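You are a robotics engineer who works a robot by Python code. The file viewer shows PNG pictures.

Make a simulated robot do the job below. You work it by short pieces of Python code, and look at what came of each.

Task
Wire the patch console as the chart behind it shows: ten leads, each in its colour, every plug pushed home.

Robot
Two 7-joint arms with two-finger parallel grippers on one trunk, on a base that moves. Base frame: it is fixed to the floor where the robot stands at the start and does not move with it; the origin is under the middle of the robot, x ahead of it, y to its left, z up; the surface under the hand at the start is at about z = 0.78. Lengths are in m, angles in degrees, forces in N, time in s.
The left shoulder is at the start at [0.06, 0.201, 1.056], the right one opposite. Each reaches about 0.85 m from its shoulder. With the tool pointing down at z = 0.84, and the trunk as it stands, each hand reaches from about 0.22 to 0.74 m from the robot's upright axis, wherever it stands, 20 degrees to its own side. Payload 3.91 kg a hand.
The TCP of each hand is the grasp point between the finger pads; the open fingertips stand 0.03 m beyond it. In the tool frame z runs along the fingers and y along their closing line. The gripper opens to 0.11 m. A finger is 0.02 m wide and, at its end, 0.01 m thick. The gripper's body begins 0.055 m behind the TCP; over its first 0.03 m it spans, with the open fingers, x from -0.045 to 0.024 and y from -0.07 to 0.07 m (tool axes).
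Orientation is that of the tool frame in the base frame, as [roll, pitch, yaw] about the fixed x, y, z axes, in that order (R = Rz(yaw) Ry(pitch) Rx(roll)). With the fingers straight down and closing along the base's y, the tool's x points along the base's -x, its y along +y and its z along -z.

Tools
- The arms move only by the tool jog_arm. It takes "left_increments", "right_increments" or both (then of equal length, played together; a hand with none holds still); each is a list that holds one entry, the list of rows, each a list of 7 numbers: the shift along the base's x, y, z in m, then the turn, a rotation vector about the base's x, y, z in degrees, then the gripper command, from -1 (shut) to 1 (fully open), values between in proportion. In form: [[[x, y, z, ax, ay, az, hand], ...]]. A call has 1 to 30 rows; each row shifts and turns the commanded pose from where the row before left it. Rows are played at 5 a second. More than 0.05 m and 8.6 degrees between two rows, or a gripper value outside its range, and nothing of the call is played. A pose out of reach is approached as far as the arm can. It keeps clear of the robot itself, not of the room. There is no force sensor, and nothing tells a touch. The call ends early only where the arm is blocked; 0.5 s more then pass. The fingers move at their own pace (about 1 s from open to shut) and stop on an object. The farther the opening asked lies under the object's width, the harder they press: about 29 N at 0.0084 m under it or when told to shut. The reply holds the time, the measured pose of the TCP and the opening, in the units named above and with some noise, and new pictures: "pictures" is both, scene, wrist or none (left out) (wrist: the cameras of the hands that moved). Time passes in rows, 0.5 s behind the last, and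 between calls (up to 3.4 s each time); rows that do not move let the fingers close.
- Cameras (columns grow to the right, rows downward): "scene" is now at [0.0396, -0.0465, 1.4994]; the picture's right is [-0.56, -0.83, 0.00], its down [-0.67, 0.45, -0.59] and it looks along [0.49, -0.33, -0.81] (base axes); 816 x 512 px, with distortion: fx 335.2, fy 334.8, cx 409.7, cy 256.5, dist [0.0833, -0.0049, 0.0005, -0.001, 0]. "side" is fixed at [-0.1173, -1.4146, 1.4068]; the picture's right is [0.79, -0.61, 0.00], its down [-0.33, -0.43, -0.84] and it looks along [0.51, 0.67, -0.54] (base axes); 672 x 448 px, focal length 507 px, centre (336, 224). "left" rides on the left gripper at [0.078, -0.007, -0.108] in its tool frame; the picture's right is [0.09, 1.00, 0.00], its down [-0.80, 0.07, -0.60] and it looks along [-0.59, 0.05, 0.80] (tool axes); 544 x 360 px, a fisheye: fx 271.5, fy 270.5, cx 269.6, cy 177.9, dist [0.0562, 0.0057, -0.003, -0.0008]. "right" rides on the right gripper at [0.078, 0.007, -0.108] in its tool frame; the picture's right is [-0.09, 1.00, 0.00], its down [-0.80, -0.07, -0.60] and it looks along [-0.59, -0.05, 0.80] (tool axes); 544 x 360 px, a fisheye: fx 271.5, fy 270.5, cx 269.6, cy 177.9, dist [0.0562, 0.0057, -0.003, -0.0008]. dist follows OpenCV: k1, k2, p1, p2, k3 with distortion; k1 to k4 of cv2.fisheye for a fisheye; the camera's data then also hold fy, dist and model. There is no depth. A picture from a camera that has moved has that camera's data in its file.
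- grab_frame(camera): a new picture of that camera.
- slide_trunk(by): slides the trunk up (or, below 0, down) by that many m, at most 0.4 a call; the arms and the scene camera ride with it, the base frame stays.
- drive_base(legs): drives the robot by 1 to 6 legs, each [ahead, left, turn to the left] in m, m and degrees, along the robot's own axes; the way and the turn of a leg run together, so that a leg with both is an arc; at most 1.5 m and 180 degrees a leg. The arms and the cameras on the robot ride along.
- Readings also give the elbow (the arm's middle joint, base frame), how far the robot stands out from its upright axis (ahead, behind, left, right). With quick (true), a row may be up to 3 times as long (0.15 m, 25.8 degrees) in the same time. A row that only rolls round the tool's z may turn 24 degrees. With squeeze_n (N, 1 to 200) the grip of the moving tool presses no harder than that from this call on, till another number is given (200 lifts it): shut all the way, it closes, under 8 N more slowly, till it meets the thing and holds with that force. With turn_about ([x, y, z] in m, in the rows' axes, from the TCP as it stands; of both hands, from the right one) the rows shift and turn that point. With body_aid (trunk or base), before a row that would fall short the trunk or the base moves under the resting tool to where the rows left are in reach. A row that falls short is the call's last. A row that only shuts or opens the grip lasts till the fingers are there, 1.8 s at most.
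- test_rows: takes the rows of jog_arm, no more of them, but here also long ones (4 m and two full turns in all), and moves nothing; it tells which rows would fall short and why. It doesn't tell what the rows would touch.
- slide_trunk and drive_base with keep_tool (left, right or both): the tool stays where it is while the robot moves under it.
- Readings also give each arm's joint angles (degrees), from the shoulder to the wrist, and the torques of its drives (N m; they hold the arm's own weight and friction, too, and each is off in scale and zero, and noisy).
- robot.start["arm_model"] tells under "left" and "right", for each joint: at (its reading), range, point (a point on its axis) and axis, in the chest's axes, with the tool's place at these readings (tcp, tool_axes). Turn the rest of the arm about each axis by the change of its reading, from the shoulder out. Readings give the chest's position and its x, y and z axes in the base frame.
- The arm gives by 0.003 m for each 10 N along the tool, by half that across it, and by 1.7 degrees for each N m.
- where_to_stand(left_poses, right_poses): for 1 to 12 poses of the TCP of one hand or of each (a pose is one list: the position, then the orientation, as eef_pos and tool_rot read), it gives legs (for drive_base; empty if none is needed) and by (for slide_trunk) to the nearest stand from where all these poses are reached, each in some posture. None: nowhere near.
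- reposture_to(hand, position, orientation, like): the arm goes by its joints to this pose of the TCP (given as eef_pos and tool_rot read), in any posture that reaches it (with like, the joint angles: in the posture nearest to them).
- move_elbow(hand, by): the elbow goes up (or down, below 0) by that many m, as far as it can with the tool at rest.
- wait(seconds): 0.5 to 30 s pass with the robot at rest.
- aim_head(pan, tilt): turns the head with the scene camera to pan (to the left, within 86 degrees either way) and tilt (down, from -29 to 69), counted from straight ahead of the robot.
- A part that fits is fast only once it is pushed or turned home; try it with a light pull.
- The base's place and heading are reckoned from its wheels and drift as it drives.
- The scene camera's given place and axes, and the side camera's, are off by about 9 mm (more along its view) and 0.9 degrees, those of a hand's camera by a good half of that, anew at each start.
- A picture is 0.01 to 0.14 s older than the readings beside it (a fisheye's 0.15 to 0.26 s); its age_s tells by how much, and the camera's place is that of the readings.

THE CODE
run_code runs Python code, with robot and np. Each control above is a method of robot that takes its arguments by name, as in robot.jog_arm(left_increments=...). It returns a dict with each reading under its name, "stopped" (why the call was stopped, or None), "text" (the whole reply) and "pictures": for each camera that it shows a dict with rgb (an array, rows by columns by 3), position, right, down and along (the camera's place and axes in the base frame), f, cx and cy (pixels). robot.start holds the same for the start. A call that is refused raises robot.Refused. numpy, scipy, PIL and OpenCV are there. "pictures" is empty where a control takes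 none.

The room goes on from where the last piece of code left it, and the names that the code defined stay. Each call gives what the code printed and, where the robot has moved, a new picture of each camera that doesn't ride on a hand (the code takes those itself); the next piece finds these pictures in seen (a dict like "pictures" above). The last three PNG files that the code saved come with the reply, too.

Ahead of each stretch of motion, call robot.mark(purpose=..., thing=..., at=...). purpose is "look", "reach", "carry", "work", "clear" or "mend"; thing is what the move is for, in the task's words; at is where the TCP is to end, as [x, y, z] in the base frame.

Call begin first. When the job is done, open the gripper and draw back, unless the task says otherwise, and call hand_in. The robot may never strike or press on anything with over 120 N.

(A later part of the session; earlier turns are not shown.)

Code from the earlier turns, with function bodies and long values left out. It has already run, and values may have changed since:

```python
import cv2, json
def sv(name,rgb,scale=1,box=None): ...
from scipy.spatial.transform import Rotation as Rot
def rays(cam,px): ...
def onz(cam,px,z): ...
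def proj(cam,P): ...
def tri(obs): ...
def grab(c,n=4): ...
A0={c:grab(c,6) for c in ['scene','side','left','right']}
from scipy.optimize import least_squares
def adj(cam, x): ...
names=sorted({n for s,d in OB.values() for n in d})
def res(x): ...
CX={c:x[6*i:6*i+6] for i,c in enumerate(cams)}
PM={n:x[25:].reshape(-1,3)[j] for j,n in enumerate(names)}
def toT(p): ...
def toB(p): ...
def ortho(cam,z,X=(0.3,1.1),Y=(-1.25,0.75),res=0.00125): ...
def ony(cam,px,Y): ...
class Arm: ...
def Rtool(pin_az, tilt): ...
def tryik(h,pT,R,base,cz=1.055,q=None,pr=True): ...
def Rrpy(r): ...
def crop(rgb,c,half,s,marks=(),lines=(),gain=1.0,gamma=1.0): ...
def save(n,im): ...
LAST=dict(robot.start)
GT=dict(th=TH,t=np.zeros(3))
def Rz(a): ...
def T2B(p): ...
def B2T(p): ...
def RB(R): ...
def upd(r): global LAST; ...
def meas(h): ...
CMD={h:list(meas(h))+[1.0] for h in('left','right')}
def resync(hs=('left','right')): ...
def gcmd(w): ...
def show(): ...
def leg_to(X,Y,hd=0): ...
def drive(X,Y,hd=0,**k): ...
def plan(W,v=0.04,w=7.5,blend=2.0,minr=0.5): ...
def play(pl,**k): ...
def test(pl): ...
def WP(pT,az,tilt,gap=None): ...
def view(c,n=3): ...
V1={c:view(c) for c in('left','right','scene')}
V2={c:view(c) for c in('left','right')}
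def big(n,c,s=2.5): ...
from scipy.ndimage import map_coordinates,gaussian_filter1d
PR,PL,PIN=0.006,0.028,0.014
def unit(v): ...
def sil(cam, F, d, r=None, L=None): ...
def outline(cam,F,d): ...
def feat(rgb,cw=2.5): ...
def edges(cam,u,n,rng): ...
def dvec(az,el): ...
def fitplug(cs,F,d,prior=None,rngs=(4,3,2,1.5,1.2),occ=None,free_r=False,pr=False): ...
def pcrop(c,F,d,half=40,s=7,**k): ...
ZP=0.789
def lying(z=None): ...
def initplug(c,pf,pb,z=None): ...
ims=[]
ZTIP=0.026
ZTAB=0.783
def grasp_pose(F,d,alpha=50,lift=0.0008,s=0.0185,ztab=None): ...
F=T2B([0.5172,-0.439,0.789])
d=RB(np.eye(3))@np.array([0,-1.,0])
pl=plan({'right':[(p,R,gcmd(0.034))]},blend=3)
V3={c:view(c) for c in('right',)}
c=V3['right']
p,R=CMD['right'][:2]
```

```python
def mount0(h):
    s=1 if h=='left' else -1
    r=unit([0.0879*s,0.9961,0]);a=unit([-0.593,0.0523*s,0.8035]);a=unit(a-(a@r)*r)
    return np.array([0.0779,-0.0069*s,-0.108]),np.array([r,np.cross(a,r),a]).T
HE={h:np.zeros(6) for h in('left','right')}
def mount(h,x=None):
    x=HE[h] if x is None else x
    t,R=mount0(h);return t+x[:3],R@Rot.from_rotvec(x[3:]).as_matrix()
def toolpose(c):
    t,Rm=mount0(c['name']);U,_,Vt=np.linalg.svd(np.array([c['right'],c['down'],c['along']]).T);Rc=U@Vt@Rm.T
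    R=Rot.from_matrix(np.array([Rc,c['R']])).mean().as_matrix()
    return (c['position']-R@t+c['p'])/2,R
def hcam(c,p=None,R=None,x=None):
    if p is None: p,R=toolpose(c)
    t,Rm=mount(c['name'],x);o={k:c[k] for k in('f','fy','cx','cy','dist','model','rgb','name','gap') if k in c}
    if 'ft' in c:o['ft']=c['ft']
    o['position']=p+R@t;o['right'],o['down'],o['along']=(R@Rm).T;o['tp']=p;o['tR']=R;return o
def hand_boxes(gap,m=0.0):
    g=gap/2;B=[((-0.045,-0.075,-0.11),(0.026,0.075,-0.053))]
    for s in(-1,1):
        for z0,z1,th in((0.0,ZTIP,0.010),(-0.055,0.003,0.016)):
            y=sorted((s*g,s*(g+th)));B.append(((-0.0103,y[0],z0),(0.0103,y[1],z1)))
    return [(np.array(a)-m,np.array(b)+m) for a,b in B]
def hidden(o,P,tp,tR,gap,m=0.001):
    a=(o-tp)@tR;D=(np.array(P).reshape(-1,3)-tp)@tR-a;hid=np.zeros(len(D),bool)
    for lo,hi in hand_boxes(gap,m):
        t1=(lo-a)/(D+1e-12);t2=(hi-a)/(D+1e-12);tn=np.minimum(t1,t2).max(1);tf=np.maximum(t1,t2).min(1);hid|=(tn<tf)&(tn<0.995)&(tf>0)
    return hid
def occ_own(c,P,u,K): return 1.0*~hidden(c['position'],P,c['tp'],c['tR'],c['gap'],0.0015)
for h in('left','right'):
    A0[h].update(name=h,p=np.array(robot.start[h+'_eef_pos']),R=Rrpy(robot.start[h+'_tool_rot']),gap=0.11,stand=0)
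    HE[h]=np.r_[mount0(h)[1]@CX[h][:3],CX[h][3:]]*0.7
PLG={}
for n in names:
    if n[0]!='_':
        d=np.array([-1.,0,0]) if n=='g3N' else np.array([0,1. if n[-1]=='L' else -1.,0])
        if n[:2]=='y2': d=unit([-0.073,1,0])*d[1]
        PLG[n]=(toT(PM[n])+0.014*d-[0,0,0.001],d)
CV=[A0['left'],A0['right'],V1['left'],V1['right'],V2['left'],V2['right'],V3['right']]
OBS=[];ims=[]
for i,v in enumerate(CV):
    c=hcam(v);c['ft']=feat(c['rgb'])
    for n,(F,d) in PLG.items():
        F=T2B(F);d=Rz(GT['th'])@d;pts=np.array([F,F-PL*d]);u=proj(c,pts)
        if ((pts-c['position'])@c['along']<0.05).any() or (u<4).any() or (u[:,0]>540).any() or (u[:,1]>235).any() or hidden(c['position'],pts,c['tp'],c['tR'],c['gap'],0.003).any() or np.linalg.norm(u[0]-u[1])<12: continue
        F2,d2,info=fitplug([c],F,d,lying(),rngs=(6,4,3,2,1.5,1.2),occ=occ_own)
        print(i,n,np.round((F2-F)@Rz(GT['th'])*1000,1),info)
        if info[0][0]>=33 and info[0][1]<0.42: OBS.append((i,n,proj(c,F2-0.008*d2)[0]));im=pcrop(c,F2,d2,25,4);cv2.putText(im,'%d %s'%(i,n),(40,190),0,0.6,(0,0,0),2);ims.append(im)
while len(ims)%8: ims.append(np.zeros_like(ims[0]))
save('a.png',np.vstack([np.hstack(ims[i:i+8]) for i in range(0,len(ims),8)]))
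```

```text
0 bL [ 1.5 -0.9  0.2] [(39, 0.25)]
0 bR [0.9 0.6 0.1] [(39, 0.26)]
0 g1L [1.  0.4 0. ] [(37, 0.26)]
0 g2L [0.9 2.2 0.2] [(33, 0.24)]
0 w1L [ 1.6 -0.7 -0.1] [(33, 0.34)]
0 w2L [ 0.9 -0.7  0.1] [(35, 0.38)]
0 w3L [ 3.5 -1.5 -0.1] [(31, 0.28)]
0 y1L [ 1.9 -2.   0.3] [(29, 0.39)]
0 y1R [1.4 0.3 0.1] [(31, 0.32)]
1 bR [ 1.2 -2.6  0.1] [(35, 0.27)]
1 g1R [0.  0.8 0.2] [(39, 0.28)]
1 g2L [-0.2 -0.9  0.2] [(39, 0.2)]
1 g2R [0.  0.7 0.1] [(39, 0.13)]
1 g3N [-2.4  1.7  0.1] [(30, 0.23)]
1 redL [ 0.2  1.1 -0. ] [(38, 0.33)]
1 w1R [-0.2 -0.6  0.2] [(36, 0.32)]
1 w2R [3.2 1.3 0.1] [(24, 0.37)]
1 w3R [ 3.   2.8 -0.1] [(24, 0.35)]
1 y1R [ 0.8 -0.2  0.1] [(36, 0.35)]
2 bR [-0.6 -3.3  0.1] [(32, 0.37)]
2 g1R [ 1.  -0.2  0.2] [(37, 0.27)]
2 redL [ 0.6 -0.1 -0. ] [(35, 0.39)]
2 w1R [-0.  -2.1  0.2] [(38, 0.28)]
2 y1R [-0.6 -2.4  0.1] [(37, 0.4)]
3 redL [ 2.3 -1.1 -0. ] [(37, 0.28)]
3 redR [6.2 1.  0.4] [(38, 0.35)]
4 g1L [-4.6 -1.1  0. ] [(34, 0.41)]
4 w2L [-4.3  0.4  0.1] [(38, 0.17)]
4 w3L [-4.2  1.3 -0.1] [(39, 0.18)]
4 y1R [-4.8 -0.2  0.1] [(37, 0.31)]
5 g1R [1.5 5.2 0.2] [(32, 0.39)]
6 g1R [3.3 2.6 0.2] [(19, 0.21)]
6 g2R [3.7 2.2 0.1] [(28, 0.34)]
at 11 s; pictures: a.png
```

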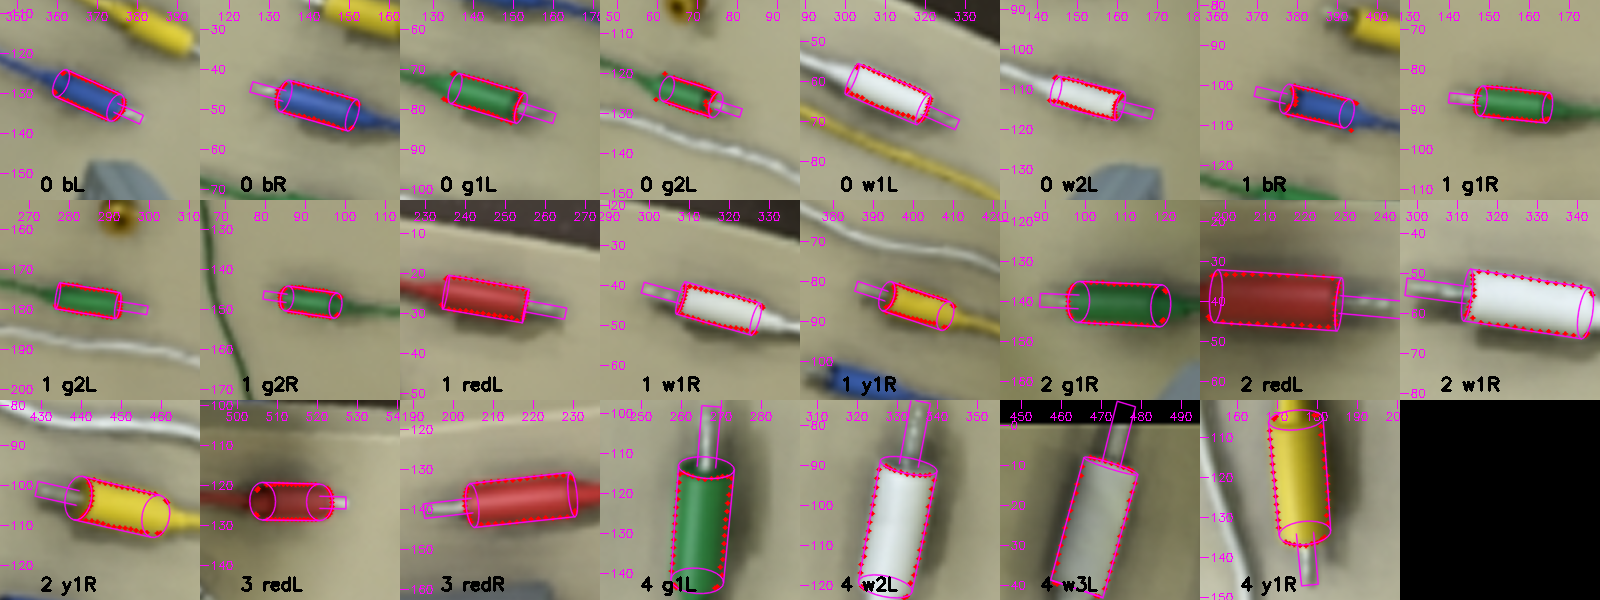

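```python
FC={'left':[(-1,1,170.6,129.6),(-1,-1,173.6,158.3),(1,1,367.8,147.0),(1,-1,359.0,173.0)],'right':[(-1,1,169.8,144.8),(-1,-1,178.2,171.2),(1,1,362.2,129.0),(1,-1,358.9,157.8)]}
FE={'left':[(-1,-1,143.3,218.9),(-1,1,113.7,218.9),(1,-1,385,231.9),(1,1,415.7,231.9)],'right':[(-1,-1,151.7,230.9),(-1,1,120.7,230.9),(1,-1,387,217.9),(1,1,415.3,217.9)]}
NUT=[(5,'nut1',(800,111)),(6,'nut1',(812,161)),(2,'nut1',(106,257))]
def collect():
    global OBS;OBS=[]
    for i,v in enumerate(CV):
        c=hcam(v);c['ft']=feat(c['rgb'])
        for n,(F,d) in PLG.items():
            F=T2B(F);d=Rz(GT['th'])@d;pts=np.array([F,F-PL*d]);u=proj(c,pts)
            if ((pts-c['position'])@c['along']<0.05).any() or (u<4).any() or (u[:,0]>540).any() or (u[:,1]>235).any() or hidden(c['position'],pts,c['tp'],c['tR'],c['gap'],0.003).any() or np.linalg.norm(u[0]-u[1])<12: continue
            F2,d2,info=fitplug([c],F,d,lying(),rngs=(8,6,4,3,2,1.5,1.2) if i>3 else (4,3,2,1.5,1.2),occ=occ_own,free_r=True)
            if info[0][0]>=33 and info[0][1]<0.35: OBS.append((i,n,proj(c,F2-0.008*d2)[0]))
def bundle():
    ns=sorted({o[1] for o in OBS});TP=[toolpose(v) for v in CV];nv=len(CV);sts=sorted({v['stand'] for v in CV}-{0})
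    P0=np.array([toB(PLG[n][0]-0.008*PLG[n][1]) for n in ns]+[PM['_nut1']])
    def unpack(x):
        k=16;vs=x[k:k+6*nv].reshape(nv,6);k+=6*nv;od=x[k:k+3*len(sts)].reshape(-1,3);k+=3*len(sts);return vs,od,P0+x[k:].reshape(-1,3)*1e-3
    sc6=np.r_[[1e-3]*3,[np.radians(1)]*3]
    def f(x):
        vs,od,P=unpack(x);he={'left':x[:6]*sc6,'right':x[6:12]*sc6};zt=0.026+x[12]*1e-3;hw=0.01+x[13]*1e-3;zp=0.789+x[14]*1e-3;hg=0.055+x[15]*1e-3
        r=list(x[:12]/np.array([3,3,3,.3,.3,.3]*2))+[x[12]/3,x[13]/0.5,x[15]/0.2]+list((vs/np.array([.5,.5,.5,.06,.06,.06])).ravel())+list((od/np.array([5,5,.3])).ravel())
        cs=[]
        for v,(p,R),e in zip(CV,TP,vs):
            p=p+e[:3]*1e-3;R=Rot.from_rotvec(np.radians(e[3:])).as_matrix()@R
            if v['stand']: o=od[sts.index(v['stand'])];Q=Rz(np.radians(o[2]));p=Q@p+[o[0]*1e-3,o[1]*1e-3,0];R=Q@R
            cs.append(hcam(v,p,R,he[v['name']]))
        for i,n,u in OBS: r+=list((proj(cs[i],P[ns.index(n)])[0]-u)/0.3)
        for i,n,u in NUT: r+=list((proj(cs[i],P[-1])[0]-((np.array(u)+.5)/2.5-.5))/0.5)
        r+=list((P[:-1,2]-zp)/0.0002)+list(((P-P0)/0.01).ravel())
        for h in he:
            c=hcam(A0[h],np.zeros(3),np.eye(3),he[h])
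            for sy,sx,a,b in FC[h]: r+=list((proj(c,[sx*hw,sy*hg,zt])[0]-[a,b])/0.4)
            for sy,sx,a,b in FE[h]:
                u=proj(c,[[sx*hw,sy*hg,z] for z in np.linspace(0.0,-0.06,13)]);r.append((np.interp(b,u[:,1],u[:,0])-a)/0.7)
        return np.array(r)
    s=least_squares(f,np.zeros(16+6*nv+3*len(sts)+P0.size),loss='soft_l1');x=s.x;sd=np.sqrt(np.diag(np.linalg.inv(s.jac.T@s.jac)))
    print('cost',s.cost,len(s.fun)-len(x));print('L',x[:6],sd[:6]);print('R',x[6:12],sd[6:12]);print('ztip,hw,zp,hg',x[12:16],sd[12:16]);vs,od,P=unpack(x);print(vs,od)
    print(np.round(s.fun[-24:],1))
    HE['left']=x[:6]*sc6;HE['right']=x[6:12]*sc6
    for n,p in zip(ns,P): PLG[n]=(toT(p)+0.008*PLG[n][1],PLG[n][1])
    return x
x=bundle();ZTIP=0.026+x[12]*1e-3;ZP=0.789+x[14]*1e-3
collect();print([(o[0],o[1]) for o in OBS]);x=bundle();ZTIP=0.026+x[12]*1e-3;ZP=0.789+x[14]*1e-3
```

```text
cost 22.659048984914143 88
L [-2.4355 -0.1051  3.3146  0.8394  0.2136 -0.2523] [0.5618 0.3538 1.1696 0.1857 0.1241 0.1058]
R [ 0.0626  1.9435  0.5447  0.2429  0.1507 -0.1209] [0.5884 0.4688 1.2104 0.1909 0.1546 0.1032]
ztip,hw,zp,hg [-0.0137 -0.5402 -2.0085  0.1523] [1.0899 0.1295 1.2625 0.2629]
[[-0.1409 -0.2603  0.2596 -0.0418  0.0059 -0.0128]
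 [ 0.1508  0.1035  0.0524  0.001  -0.0171  0.0135]
 [-0.3581  0.652   0.0429  0.0284  0.008   0.0167]
 [-0.2792  0.0244 -0.1571 -0.0105  0.0146  0.0194]
 [ 0.71   -0.4006 -0.2187 -0.0083 -0.0187 -0.0046]
 [ 0.5578  0.     -0.0654  0.0008 -0.0116  0.0048]
 [-0.264  -0.0798  0.1582 -0.0041  0.0056 -0.0034]] [[ 1.3312  3.6761 -0.2343]]
[ 0.1  0.1  0.5  1.1 -0.3 -2.5 -0.2  0.4 -0.4  0.  -0.6  0.2 -0.4 -1.2 -0.2 -0.9  0.   1.4  0.6  0.3 -0.1  0.7  0.9 -1.5]
[(0, 'bL'), (0, 'bR'), (0, 'g1L'), (0, 'g2L'), (0, 'w1L'), (0, 'w2L'), (0, 'w3L'), (0, 'y1L'), (0, 'y1R'), (1, 'bR'), (1, 'g1R'), (1, 'g2L'), (1, 'g2R'), (1, 'g3N'), (1, 'redL'), (1, 'w1R'), (1, 'w2R'), (1, 'w3R'), (1, 'y1R'), (2, 'bR'), (2, 'g1L'), (2, 'g1R'), (2, 'redL'), (2, 'w1R'), (2, 'y1R'), (3, 'redL'), (3, 'redR'), (4, 'g1L'), (4, 'w2L'), (4, 'w3L'), (4, 'y1R'), (5, 'g1R'), (6, 'g1R'), (6, 'g2R')]
cost 34.28434900073877 114
L [-2.2576 -0.0367  5.3282  0.6845  0.1854 -0.2623] [0.4656 0.3586 1.0891 0.1445 0.1256 0.0955]
R [ 0.2042  2.0714  2.5525  0.1086  0.115  -0.0943] [0.4969 0.3956 1.1121 0.1418 0.1276 0.0941]
ztip,hw,zp,hg [ 1.5621 -0.5314 -3.0948  0.0824] [1.0518 0.1219 1.0739 0.2111]
[[-0.2039 -0.0788  0.2676 -0.0281  0.0076 -0.0068]
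 [ 0.1684  0.0214 -0.0558 -0.0015 -0.0174  0.0052]
 [-0.1781  0.8083  0.2096  0.0197  0.0039  0.0303]
 [-0.2848  0.1953 -0.0106  0.006   0.0098  0.027 ]
 [ 0.6096 -0.5151 -0.4882 -0.0104 -0.0124 -0.0187]
 [ 1.1326  0.0532  0.116   0.0013 -0.0134 -0.0035]
 [-0.7027 -0.3195 -0.0629  0.0005  0.0011  0.0105]] [[ 2.3902  4.1333 -0.3633]]
[-0.1 -0.2  0.3  1.  -0.1 -2.7 -0.2  0.3 -0.4  0.2 -0.8 -0.1 -0.7 -1.1 -0.3 -0.8  0.1  1.2  0.7  0.2  0.   0.8  0.7 -1.8]
at 11 s; pictures: none, as the robot has not moved
```

```python
ZTAB=ZP-PR;HW=0.0095
print(ZTIP,ZP)
def grasp_pose(F,d,alpha=50,lift=0.0008,s=0.0185,ztab=None):
    az=np.degrees(np.arctan2(d[1],d[0]));R=Rtool(az,alpha);dh=unit([d[0],d[1],0])
    K=np.array(F)-s*dh;K[2]=(ztab or ZTAB)+lift
    return K-R@np.array([-HW,0,ZTIP]),R
# offset of the true pose from my running command, averaged over the readings of this stand
OFF={'left':[],'right':[]}
def note_off(c):
    p,R=toolpose(c);OFF[c['name']].append(np.r_[p-c['cmd'][0],Rot.from_matrix(R@c['cmd'][1].T).as_rotvec()])
for c in (V1['left'],V1['right'],V2['left'],V2['right'],V3['right']): note_off(c)
for h in OFF: print(h,np.array(OFF[h])*[1000,1000,1000,57.3,57.3,57.3])
c=hcam(V3['right']);F,d=initplug(c,(267,150),(268.5,190));F,d,info=fitplug([c],F,d,lying(),occ=occ_own,free_r=True,pr=True)
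p,R=grasp_pose(F,d,lift=0.001);o=np.mean(OFF['right'][1:],0);print(o[:3],B2T(p))
p=p-o[:3]
q0=np.array(LAST['right_joint torques'])
pl=plan({'right':[(p,R,None)]},v=0.01,blend=2);r=play(pl);show();print(q0,LAST['right_joint torques'])
V4=view('right');c4=hcam(V4);F4,d4,info=fitplug([c4],F,d,lying(),occ=occ_own,free_r=True,pr=True)
save('a.png',pcrop(c4,F4,d4,(70,55),9))
save('b.png',crop(grab('side',4)['rgb'],(278,212),30,14))
```

```text
0.027562063686112973 0.785905224397369
left [[-0.0594  0.6863 -0.3488  0.0026  0.0813 -0.0081]
 [-0.7856  3.0376  0.5022  0.1602  0.0711  0.0161]]
right [[-0.5212  0.0152  0.5817 -0.0243  0.0004  0.0304]
 [-2.7889  0.6705  0.9121  0.0196  0.1514 -0.1379]
 [-0.9972  1.3078  2.0466  0.1168  0.0609  0.1042]]
F [ 0.5177 -0.4375  0.7859] d [ 0.0199 -0.9998 -0.0005] r,L 5.50 27.11 [(37, 0.21)]
[-0.0019  0.001   0.0015] [ 0.517  -0.404   0.8059]
left T [ 0.5155 -0.0264  0.8994] dev mm [-0.5  3.6 -0.6] deg [0.  0.1 0. ] gap 0.0399 q [-1.9, 29.4, 7.1, 81.7, -24.4, 73.7, -74.3]
right T [ 0.5199 -0.4036  0.8064] dev mm [0.8 0.9 2. ] deg [ 0.1   0.13 -0.09] gap 0.0348 q [-22.3, 56.6, 1.2, 81.2, -60.9, 90.0, -38.2]
t 12.3 base T [-0.0035 -0.2488] 0.4 chest z 0.9159
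[ -3.62 -17.29   1.94  -5.21  -0.66   0.6   -0.02] [-3.63, -16.63, 2.18, -3.7, -0.18, 0.29, -0.04]
F [ 0.5179 -0.4376  0.7859] d [ 0.0178 -0.9998  0.0009] r,L 5.58 27.44 [(35, 0.29)]
at 12 s; pictures: scene, side, a.png, b.png
```

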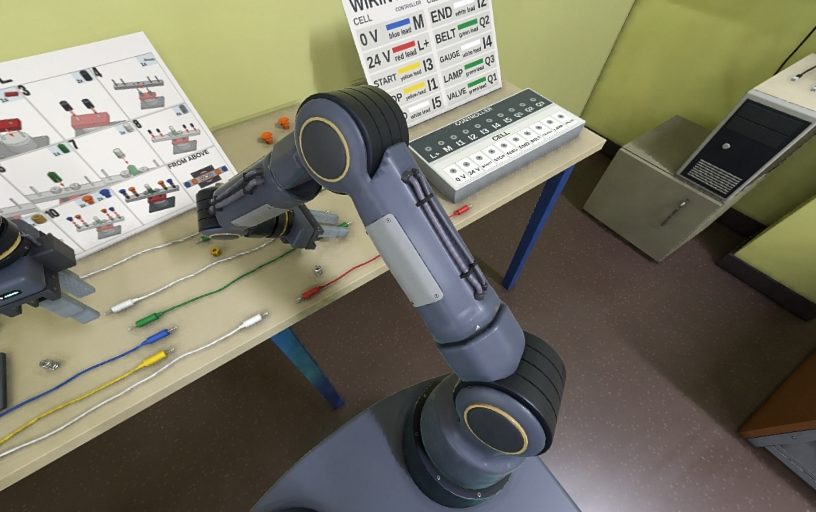

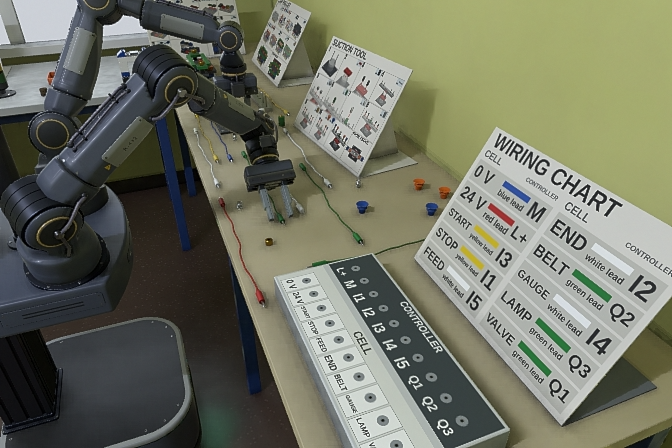

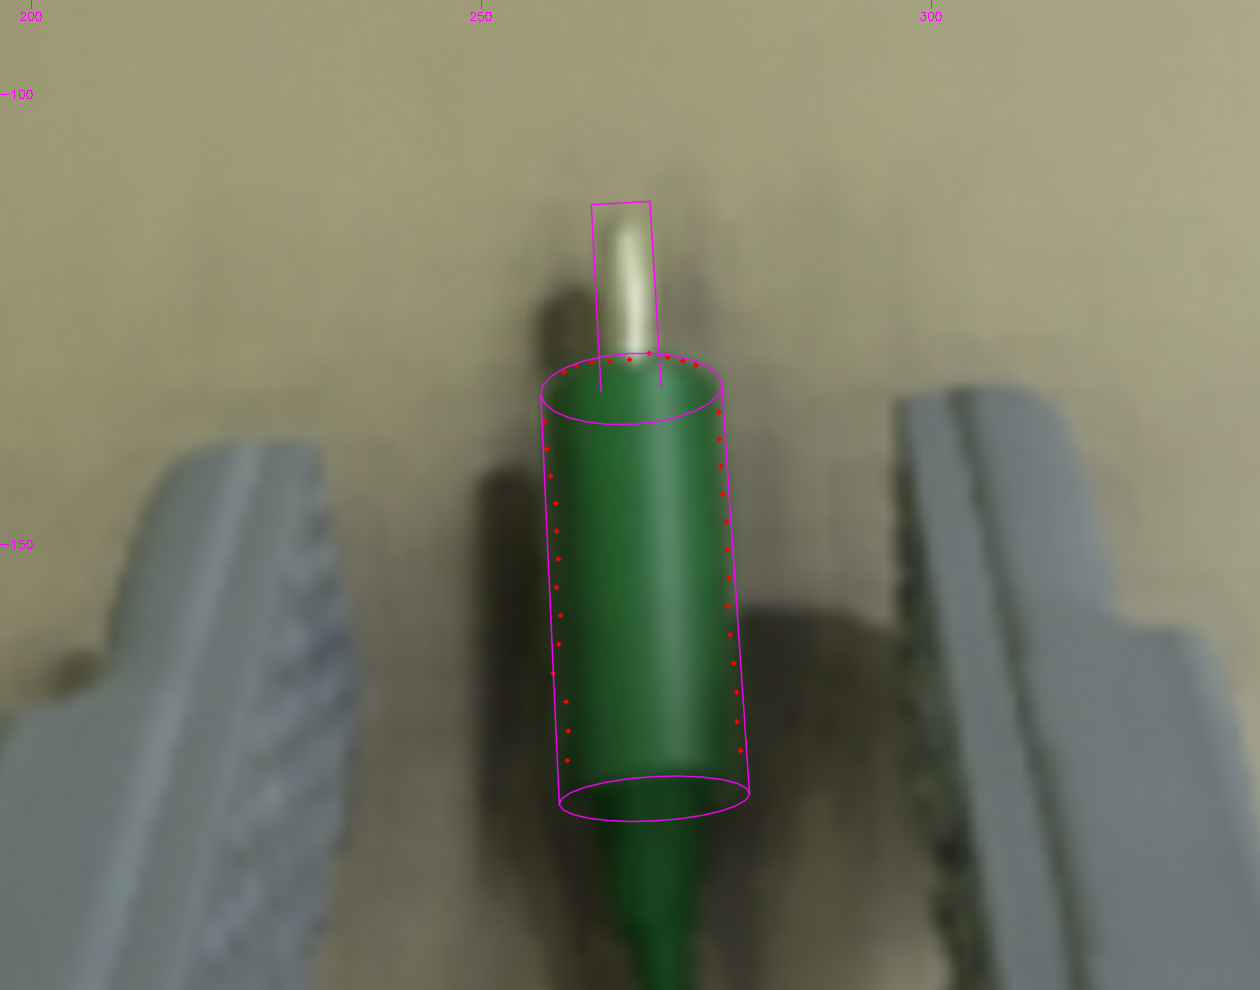

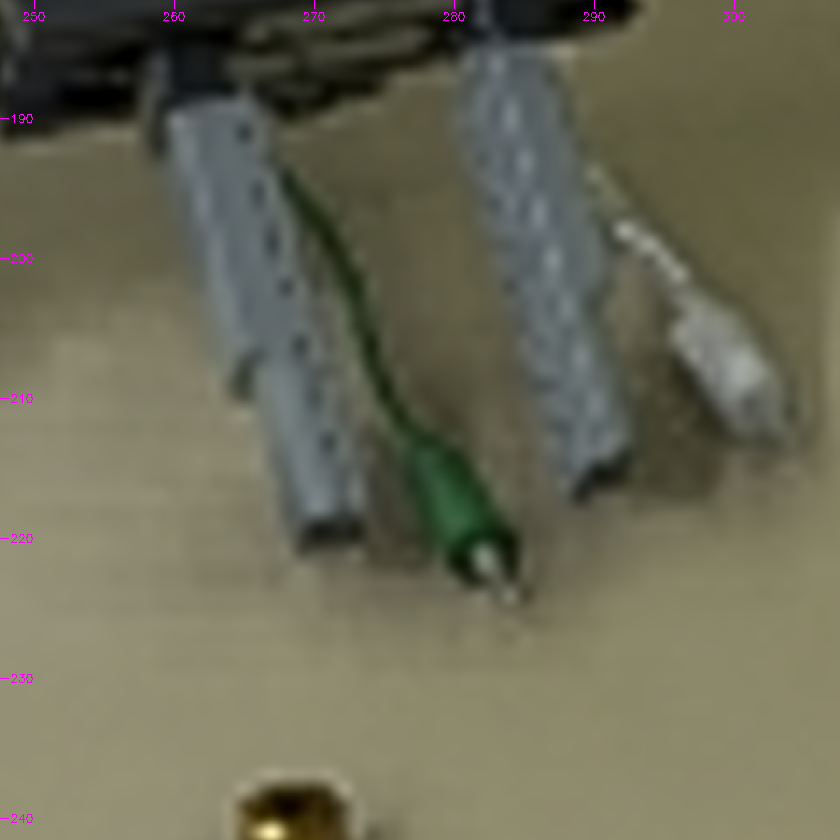

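```python
def grip(gs,**k):
    r=upd(robot.jog_arm(**{h+'_increments':[[[0,0,0,0,0,0,float(g)]]] for h,g in gs.items()},pictures='none',**k))
    for h,g in gs.items(): CMD[h][2]=float(g)
    return r
grip({'right':-1});show();print(LAST['right_joint torques'])
V5=view('right');c5=hcam(V5);F5,d5,info=fitplug([c5],F,d,lying(),occ=occ_own,free_r=True,pr=True)
save('a.png',pcrop(c5,F5,d5,(70,55),9))
```

```text
left T [ 0.5156 -0.0263  0.8993] dev mm [-0.4  3.7 -0.7] deg [0.  0.1 0. ] gap 0.0399 q [-1.9, 29.4, 7.1, 81.7, -24.4, 73.7, -74.3]
right T [ 0.5184 -0.403   0.8075] dev mm [-0.7  1.4  3.1] deg [-0.1  -0.07  0.04] gap 0.0108 q [-22.4, 56.6, 1.1, 81.2, -61.0, 89.9, -38.1]
t 13.1 base T [-0.0035 -0.2488] 0.4 chest z 0.9158
[-3.18, -16.34, 1.91, -3.87, -0.18, 0.44, -0.02]
F [ 0.5185 -0.4386  0.7859] d [ 0.0683 -0.9977 -0.    ] r,L 5.02 28.00 [(9, 0.19)]
at 13 s; pictures: scene, side, a.png
```

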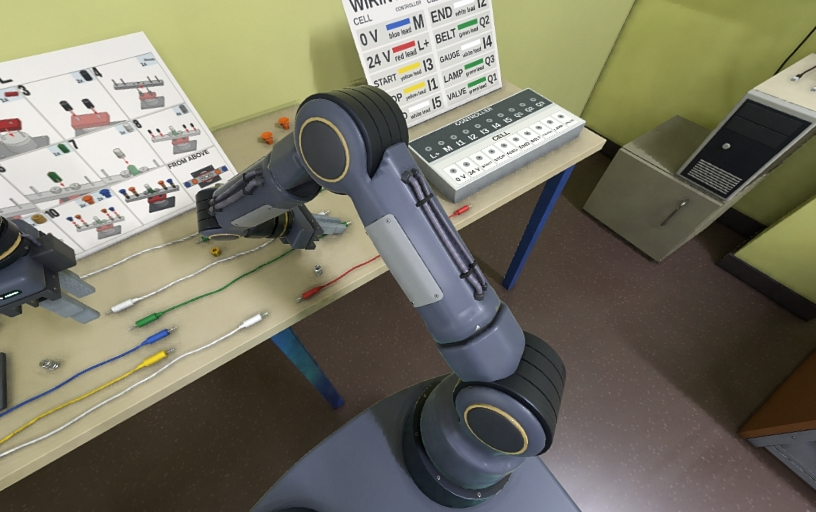

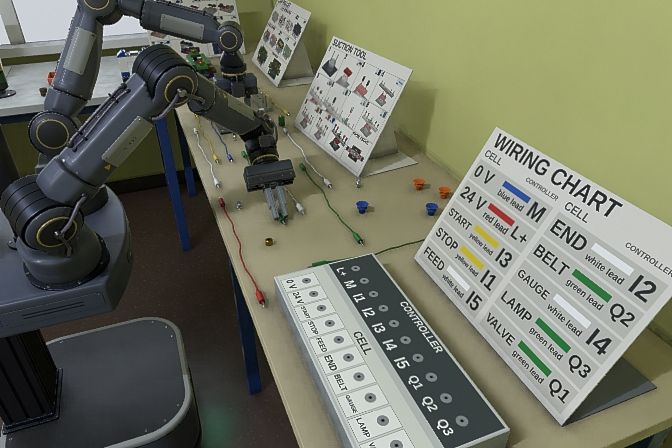

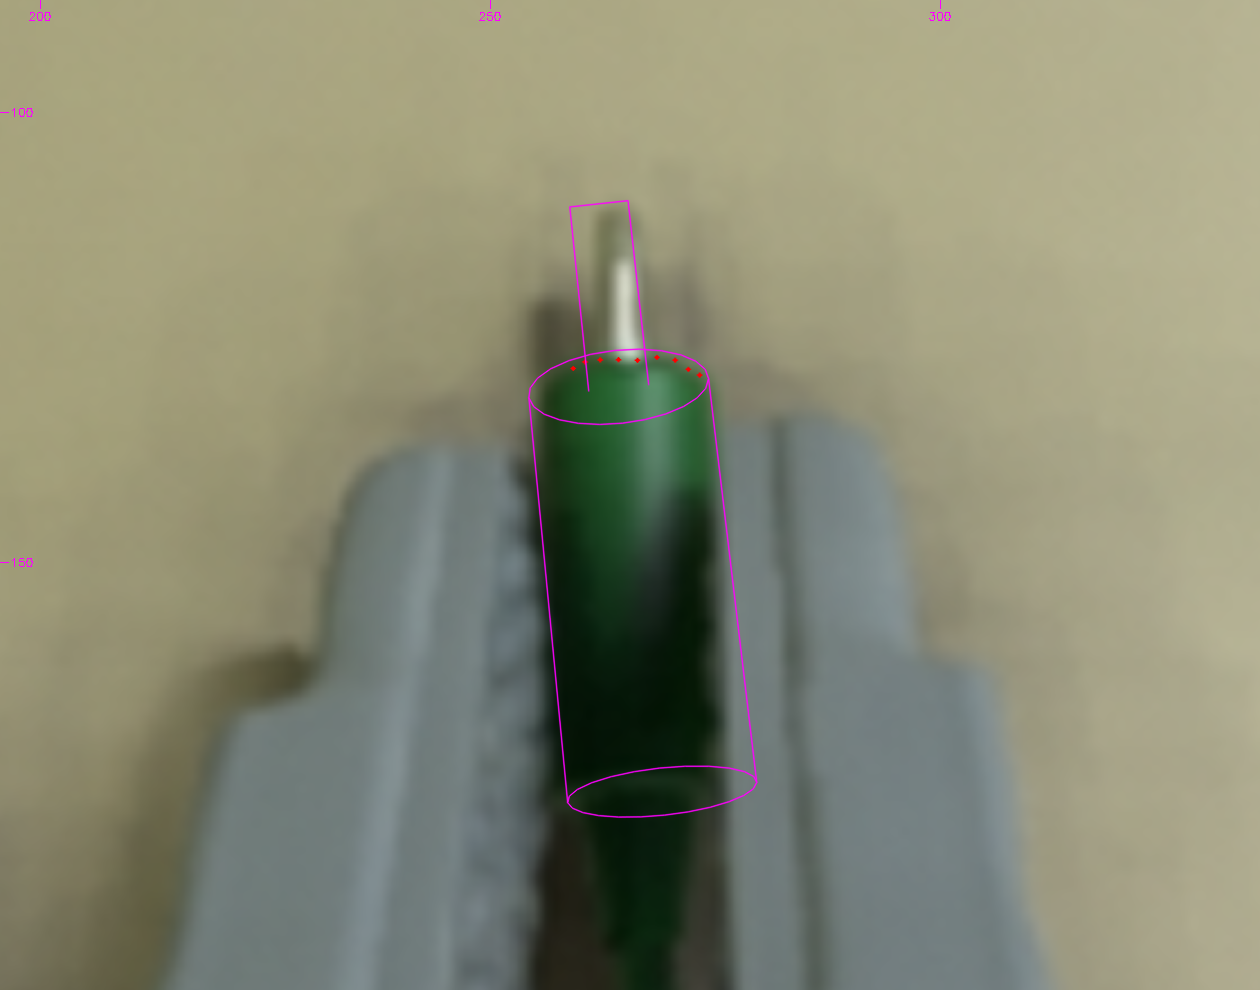

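```python
note_off(V4);note_off(V5)
INH={}
def inhand_from(c,F,d): return (F-c['tp'])@c['tR'],d@c['tR']
Ft,dt=inhand_from(c4,F4,d4);print(Ft,dt);Ft[1]=0;dt[1]=0;INH['right']=(Ft,unit(dt))
def PP(h,FT,az,tilt,gap=None):
    R=RB(Rtool(az,tilt));return (T2B(FT)-R@INH[h][0],R,None if gap is None else gcmd(gap))
c=hcam(V2['left']);F,d=initplug(c,(266,113.5),(263.5,143));FL,dL,info=fitplug([c],F,d,lying(),occ=occ_own,free_r=True,pr=True)
oL=np.array([-0.0009,0.0033,0.0001])@np.eye(3);oL=np.array(OFF['left'][-1][:3])
p,R=grasp_pose(FL,dL,lift=0.028)
robot.mark(purpose='reach',thing='green lead, second plug',at=[float(a) for a in grasp_pose(FL,dL)[0]])
pl=plan({'right':[PP('right',[0.518,-0.436,0.80],-90,44),PP('right',[0.518,-0.42,0.815],-90,0)],'left':[None,(p-oL,R,gcmd(0.034))]},blend=2.5,minr=[1.5,1]);test(pl)
r=play(pl);show();print(LAST['left_joint torques'])
V6={c:view(c) for c in('left','right')}
big('a.png',V6['left']);big('b.png',V6['right'])
```

```text
[0.0049 0.001  0.0396] [0.6442 0.0001 0.7648]
F [ 0.5124 -0.0403  0.7859] d [-0.0027  1.      0.0004] r,L 5.54 27.35 [(39, 0.15)]
11 rows: every row is in reach
left T [ 0.5132 -0.0731  0.8318] dev mm [-0.9  3.4 -0.6] deg [-0.1   0.06  0.22] gap 0.035 q [-28.0, 53.6, -7.3, 81.6, -55.4, 87.9, -42.6]
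right T [ 0.5154 -0.4146  0.8562] dev mm [-2.6  0.4  1.6] deg [ 0.1  0.1 -0.2] gap 0.0108 q [2.2, 34.6, 17.7, 86.0, -31.7, 68.9, -62.6]
t 16.5 base T [-0.0035 -0.2488] 0.4 chest z 0.9158
[-5.36, -17.2, 1.2, -5.19, -0.68, 0.62, 0.04]
at 17 s; pictures: scene, side, a.png, b.png
```

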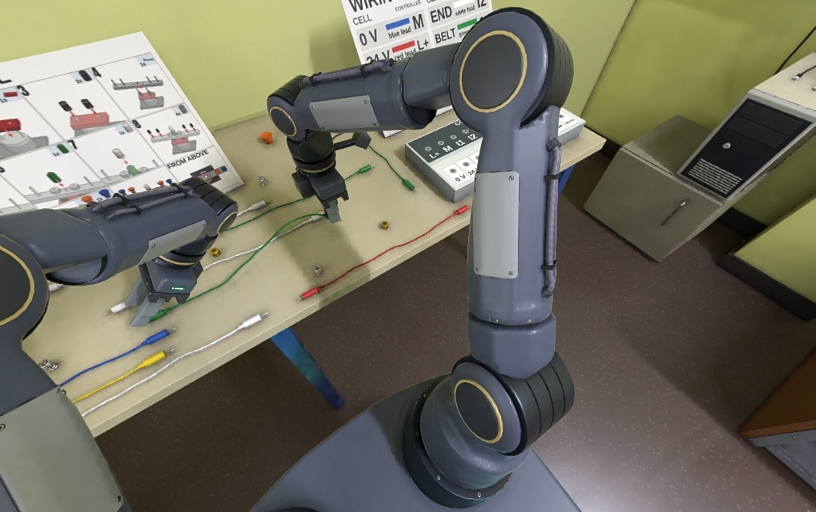

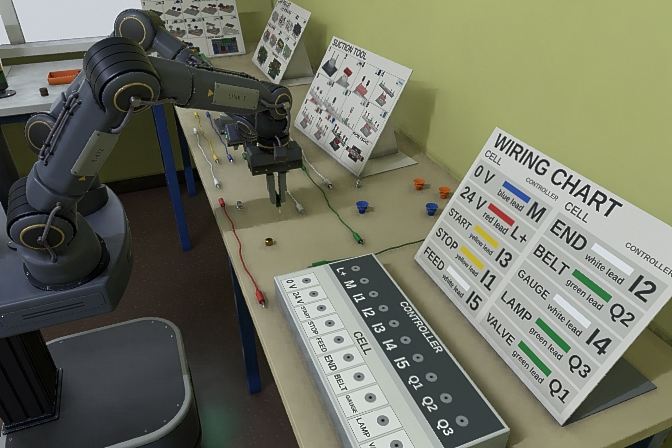

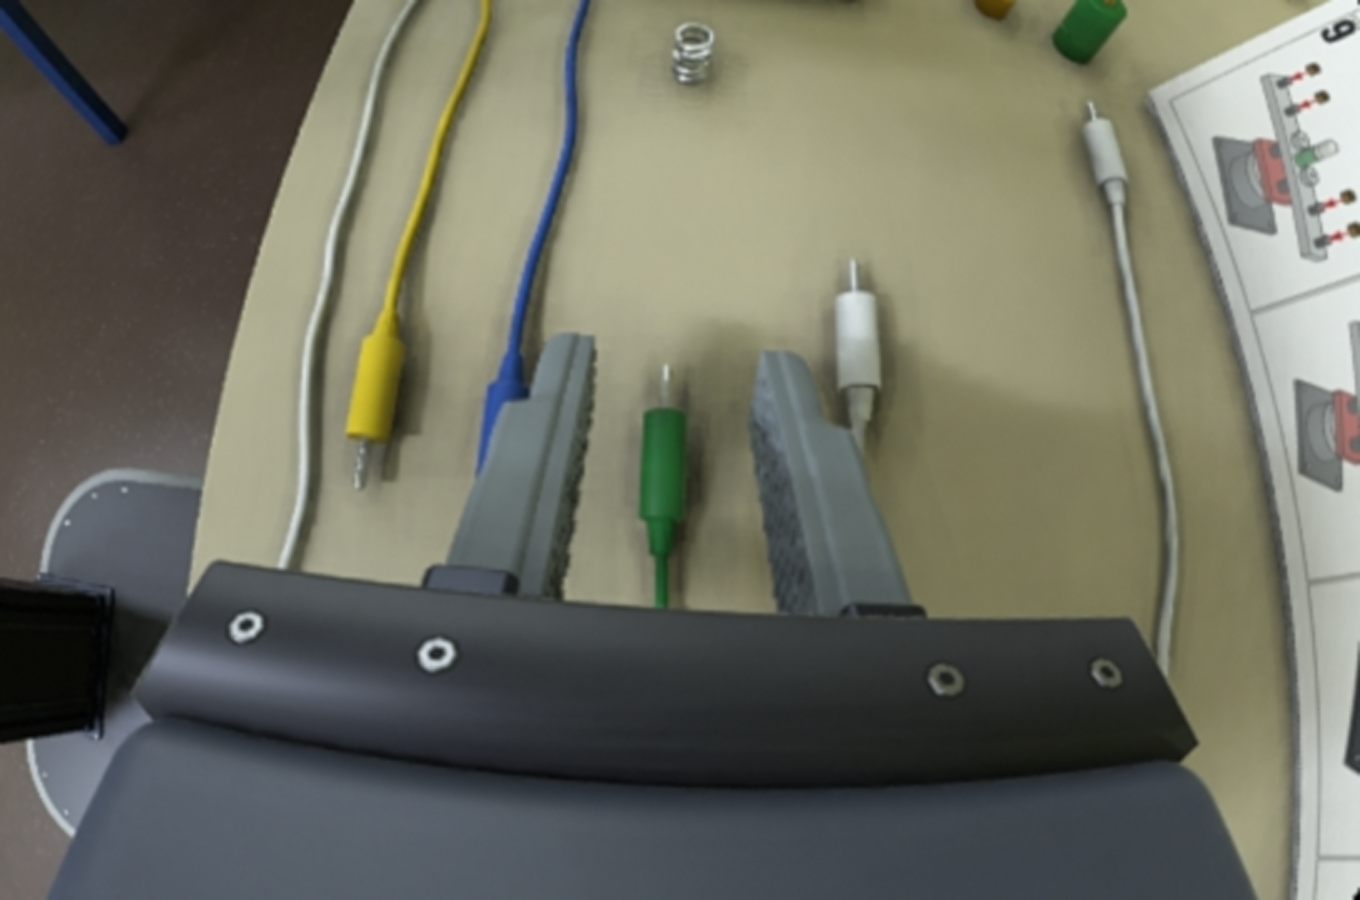

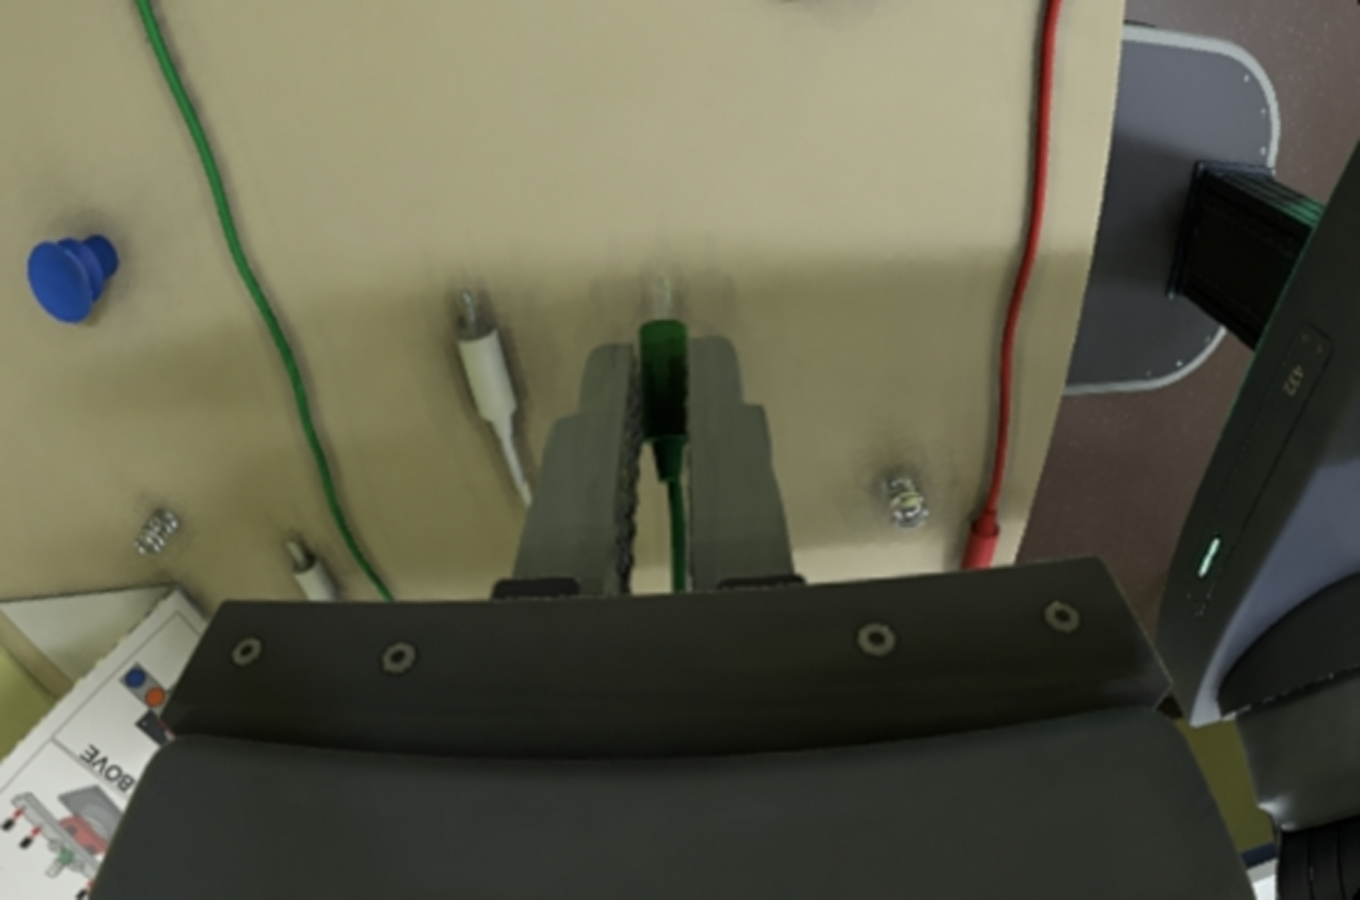

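```python
def rel(h,v,p,R=None):
    # command that takes the hand from where view v shows it to (p,R)
    tp,tR=(v['tp'],v['tR']) if 'tp' in v else toolpose(v)
    return CMD[h][0]+(p-tp),(CMD[h][1] if R is None else R@tR.T@CMD[h][1])
c=hcam(V6['left']);F,d=initplug(c,(265.5,166),(264.5,206));FL,dL,info=fitplug([c],F,d,lying(),occ=occ_own,free_r=True,pr=True)
i1=pcrop(c,FL,dL,(50,55),7)
p,R=grasp_pose(FL,dL,lift=0.001);p,R=rel('left',c,p,R);q0=np.array(LAST['left_joint torques'])
r=play(plan({'left':[(p,R,None)]},v=0.01,blend=2));show();print(q0,LAST['left_joint torques'])
V7=view('left');c7=hcam(V7);F7,d7,info=fitplug([c7],FL,dL,lying(),occ=occ_own,free_r=True,pr=True)
Ft,dt=inhand_from(c7,F7,d7);print(Ft,dt);Ft[1]=0;dt[1]=0;INH['left']=(Ft,unit(dt))
save('a.png',np.hstack([i1,pcrop(c7,F7,d7,(50,55),7)]))
if abs(inhand_from(c7,F7,d7)[0][1])<0.004:
    grip({'left':-1});show()
```

```text
F [ 0.512  -0.0523  0.7859] d [-0.0388  0.9992 -0.0019] r,L 5.69 27.59 [(39, 0.19)]
left T [ 0.5122 -0.0857  0.8073] dev mm [-2.6  2.9  0.7] deg [0.08 0.26 0.14] gap 0.035 q [-27.9, 57.9, -7.2, 79.4, -54.0, 87.9, -39.9]
right T [ 0.5154 -0.4142  0.8557] dev mm [-2.6  0.8  1.1] deg [ 0.1  0.1 -0.2] gap 0.0108 q [2.2, 34.7, 17.7, 86.0, -31.8, 68.8, -62.6]
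t 17.8 base T [-0.0035 -0.2488] 0.4 chest z 0.9159
[ -5.36 -17.2    1.2   -5.19  -0.68   0.62   0.04] [-6.21, -16.27, 1.32, -5.02, -0.37, 0.43, 0.05]
F [ 0.5121 -0.0526  0.7859] d [-0.0497  0.9988 -0.0007] r,L 5.60 27.69 [(35, 0.32)]
[0.005  0.0004 0.039 ] [ 0.64   -0.0121  0.7683]
left T [ 0.5136 -0.0855  0.8058] dev mm [-1.2  3.1 -0.8] deg [0.18 0.19 0.06] gap 0.0104 q [-28.0, 58.0, -7.2, 79.3, -54.1, 87.9, -39.8]
right T [ 0.5165 -0.413   0.8549] dev mm [-1.5  2.1  0.3] deg [ 0.1  0.1 -0.2] gap 0.0108 q [2.2, 34.7, 17.7, 86.0, -31.8, 68.8, -62.6]
t 18.8 base T [-0.0035 -0.2488] 0.4 chest z 0.9156
at 19 s; pictures: scene, side, a.png
```

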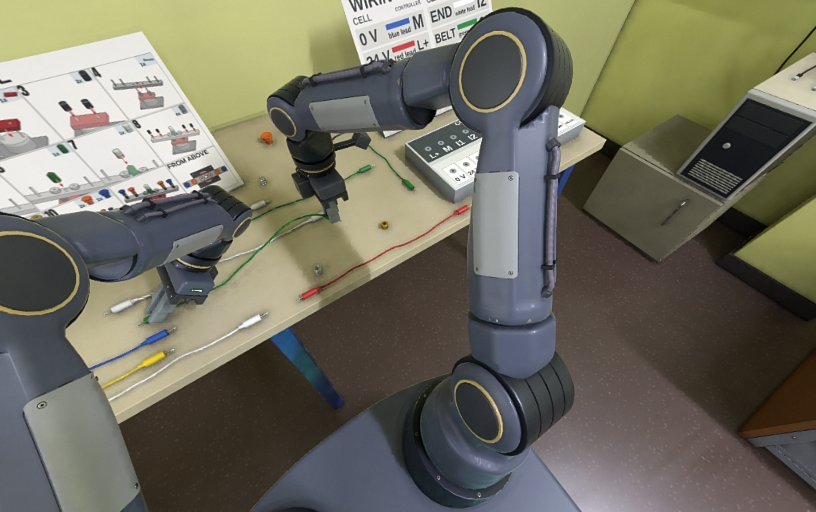

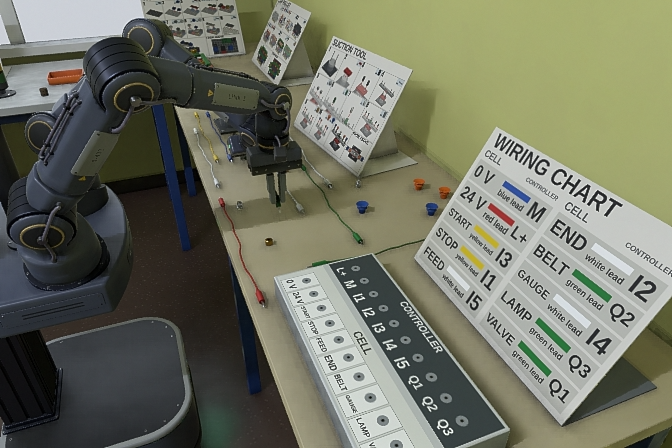

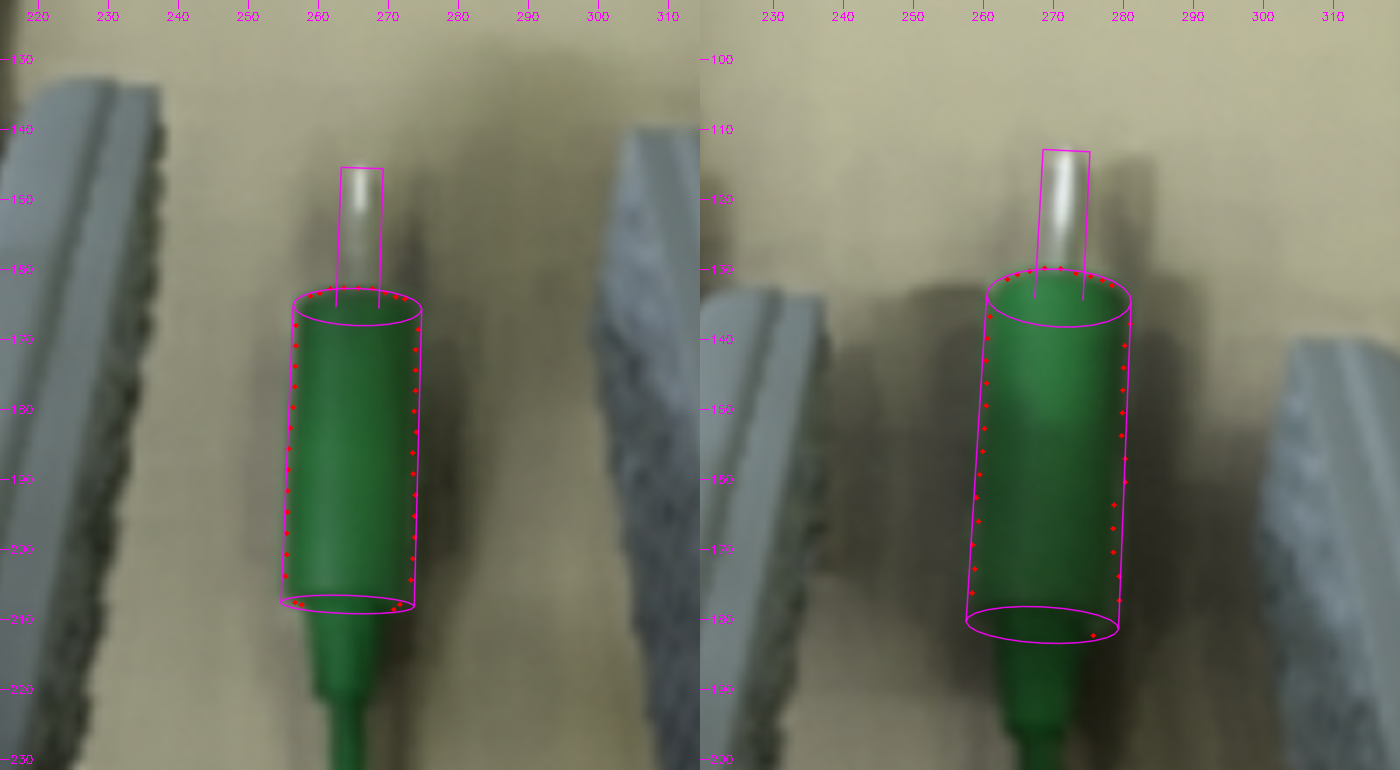

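```python
from scipy.spatial import cKDTree
def boxpts(lo,hi,st=0.007):
    g=[np.linspace(a,b,max(2,int(np.ceil((b-a)/st))+1)) for a,b in zip(lo,hi)];P=np.stack(np.meshgrid(*g,indexing='ij'),-1).reshape(-1,3)
    return P[((np.abs(P-lo)<1e-9)|(np.abs(P-hi)<1e-9)).any(1)]
def handpts(gap,fingers=True):
    P=[boxpts(np.array([-0.045,-0.068,-0.112]),np.array([0.025,0.068,-0.055])),boxpts(np.array([0.066,-0.026,-0.142]),np.array([0.112,0.026,-0.096]))]
    if fingers: P+=[boxpts(lo,hi,0.004) for lo,hi in hand_boxes(gap)[1:]]
    a=np.linspace(0,2*np.pi,30)
    for z in np.arange(-0.11,-0.27,-0.01):
        r=0.045 if z>-0.155 else np.sqrt(max(0.062**2-(z+0.205)**2,1e-4));P.append(np.c_[r*np.cos(a),r*np.sin(a),0*a+z])
    return np.vstack(P)
def gapof(g): return max((g+1)/2*0.11,0.011)
def cyl(X,Y,r,h,z0=0.78):
    a=np.linspace(0,2*np.pi,16);return np.array([[X+r*np.cos(t),Y+r*np.sin(t),z0+z] for t in a for z in np.linspace(0,h,max(2,int(h/0.005)))])
def quad(a,b,c,st=0.008):
    a,b,c=map(np.array,(a,b,c));return np.array([a+(b-a)*s+(c-a)*t for s in np.linspace(0,1,int(np.linalg.norm(b-a)/st)+2) for t in np.linspace(0,1,int(np.linalg.norm(c-a)/st)+2)])
cups=[B2T(tri([(hcam(V2['right']),np.array(a)/2.5),(hcam(V3['right']),np.array(b)/2.5),(hcam(V6['right']),np.array(c_)/2.5)])[0]) for a,b,c_ in [((186,336),(123,366),(57,281)),((216,573),(42,695),(149,543))]]
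print('cup top, spring top',cups)
sc1=adj(V1['scene'],CX['scene'])
print('desk',[B2T(tri([(sc1,(742,432)),(hcam(V3['right']),(1128/2.5,70/2.5))])[0])],B2T(onz(sc1,[(742,432),(815,355),(815,505),(657,261),(718,260),(508,288)],0.0)))
def gaps(pl,obs=None):
    poses=pl[1];N=len(next(iter(poses.values())));out={}
    for j in range(N):
        C={}
        for h in('left','right'):
            p,R,g=poses[h][j] if h in poses else CMD[h];C[h]=B2T(handpts(gapof(g))@R.T+p)
        def put(k,d):
            if k not in out or d<out[k][0]: out[k]=(round(float(d),4),j)
        put('hands',cKDTree(C['left']).query(C['right'])[0].min())
        for h in poses:
            t=cKDTree(C[h])
            for k,P in (obs or OBST).items():
                d=t.query(P,distance_upper_bound=0.05)[0].min()
                if d<0.04: put(h[0]+':'+k,d)
    print(out)
OBST={'cup1':cyl(cups[0][0],cups[0][1],0.015,cups[0][2]-0.78),'spring3':cyl(cups[1][0],cups[1][1],0.007,cups[1][2]-0.78),'spring1':cyl(0.441,-0.339,0.007,0.025),'spring2':cyl(0.516,0.073,0.007,0.025),
 'nut1':cyl(0.467,-0.5095,0.008,0.013),'nut2':cyl(0.599,-0.191,0.008,0.013),'nut3':cyl(0.645,0.145,0.008,0.013),'nut4':cyl(0.601,0.301,0.008,0.013),
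 'fixture':np.vstack([cyl(0.528,0.19,0.04,0.05),cyl(0.53,0.219,0.004,0.11),cyl(0.526,0.165,0.004,0.11),quad((0.485,0.125,0.787),(0.58,0.125,0.787),(0.485,0.255,0.787))]),
 'suction':quad((0.7626,-0.3075,0.785),(0.7195,0.111,0.785),(0.9117,-0.2905,1.049)),'wiring':quad((0.728,-0.679,0.785),(0.728,-1.097,0.785),(0.875,-0.682,1.052)),
 'console':boxpts(np.array([0.433,-1.097,0.78]),np.array([0.632,-0.677,0.828]),0.008)}
yb=-0.249
W={'left':[PP('left',[0.512,-0.056,0.803],90,45),PP('left',[0.54,-0.14,0.875],90,-15),PP('left',[0.581,-0.22,0.90],90,-40),PP('left',[0.581,yb-0.08,0.90],90,-40)],
   'right':[None,PP('right',[0.49,-0.40,0.875],-105,-30),PP('right',[0.45,-0.36,0.90],-135,-40),PP('right',[0.46,yb-0.04,0.90],-165,-40)]}
pl=plan(W,blend=3,minr=[1.5,1,1,1]);test(pl);gaps(pl)
```

```text
cup top, spring top [array([ 0.7036, -0.4566,  0.801 ]), array([ 0.7374, -0.343 ,  0.7983])]
desk [array([-0.3939, -1.3058,  0.0459])] [[-0.4091 -1.3415  0.    ]
 [-0.4066 -1.8253  0.    ]
 [-0.6107 -1.3129  0.    ]
 [ 0.1546 -1.7577  0.    ]
 [ 0.0127 -1.9778  0.    ]
 [ 0.4268 -1.0881  0.    ]]
21 rows: every row is in reach
{'hands': (0.0642, 0), 'l:nut2': (0.0325, 0)}
at 19 s; pictures: scene, side
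```

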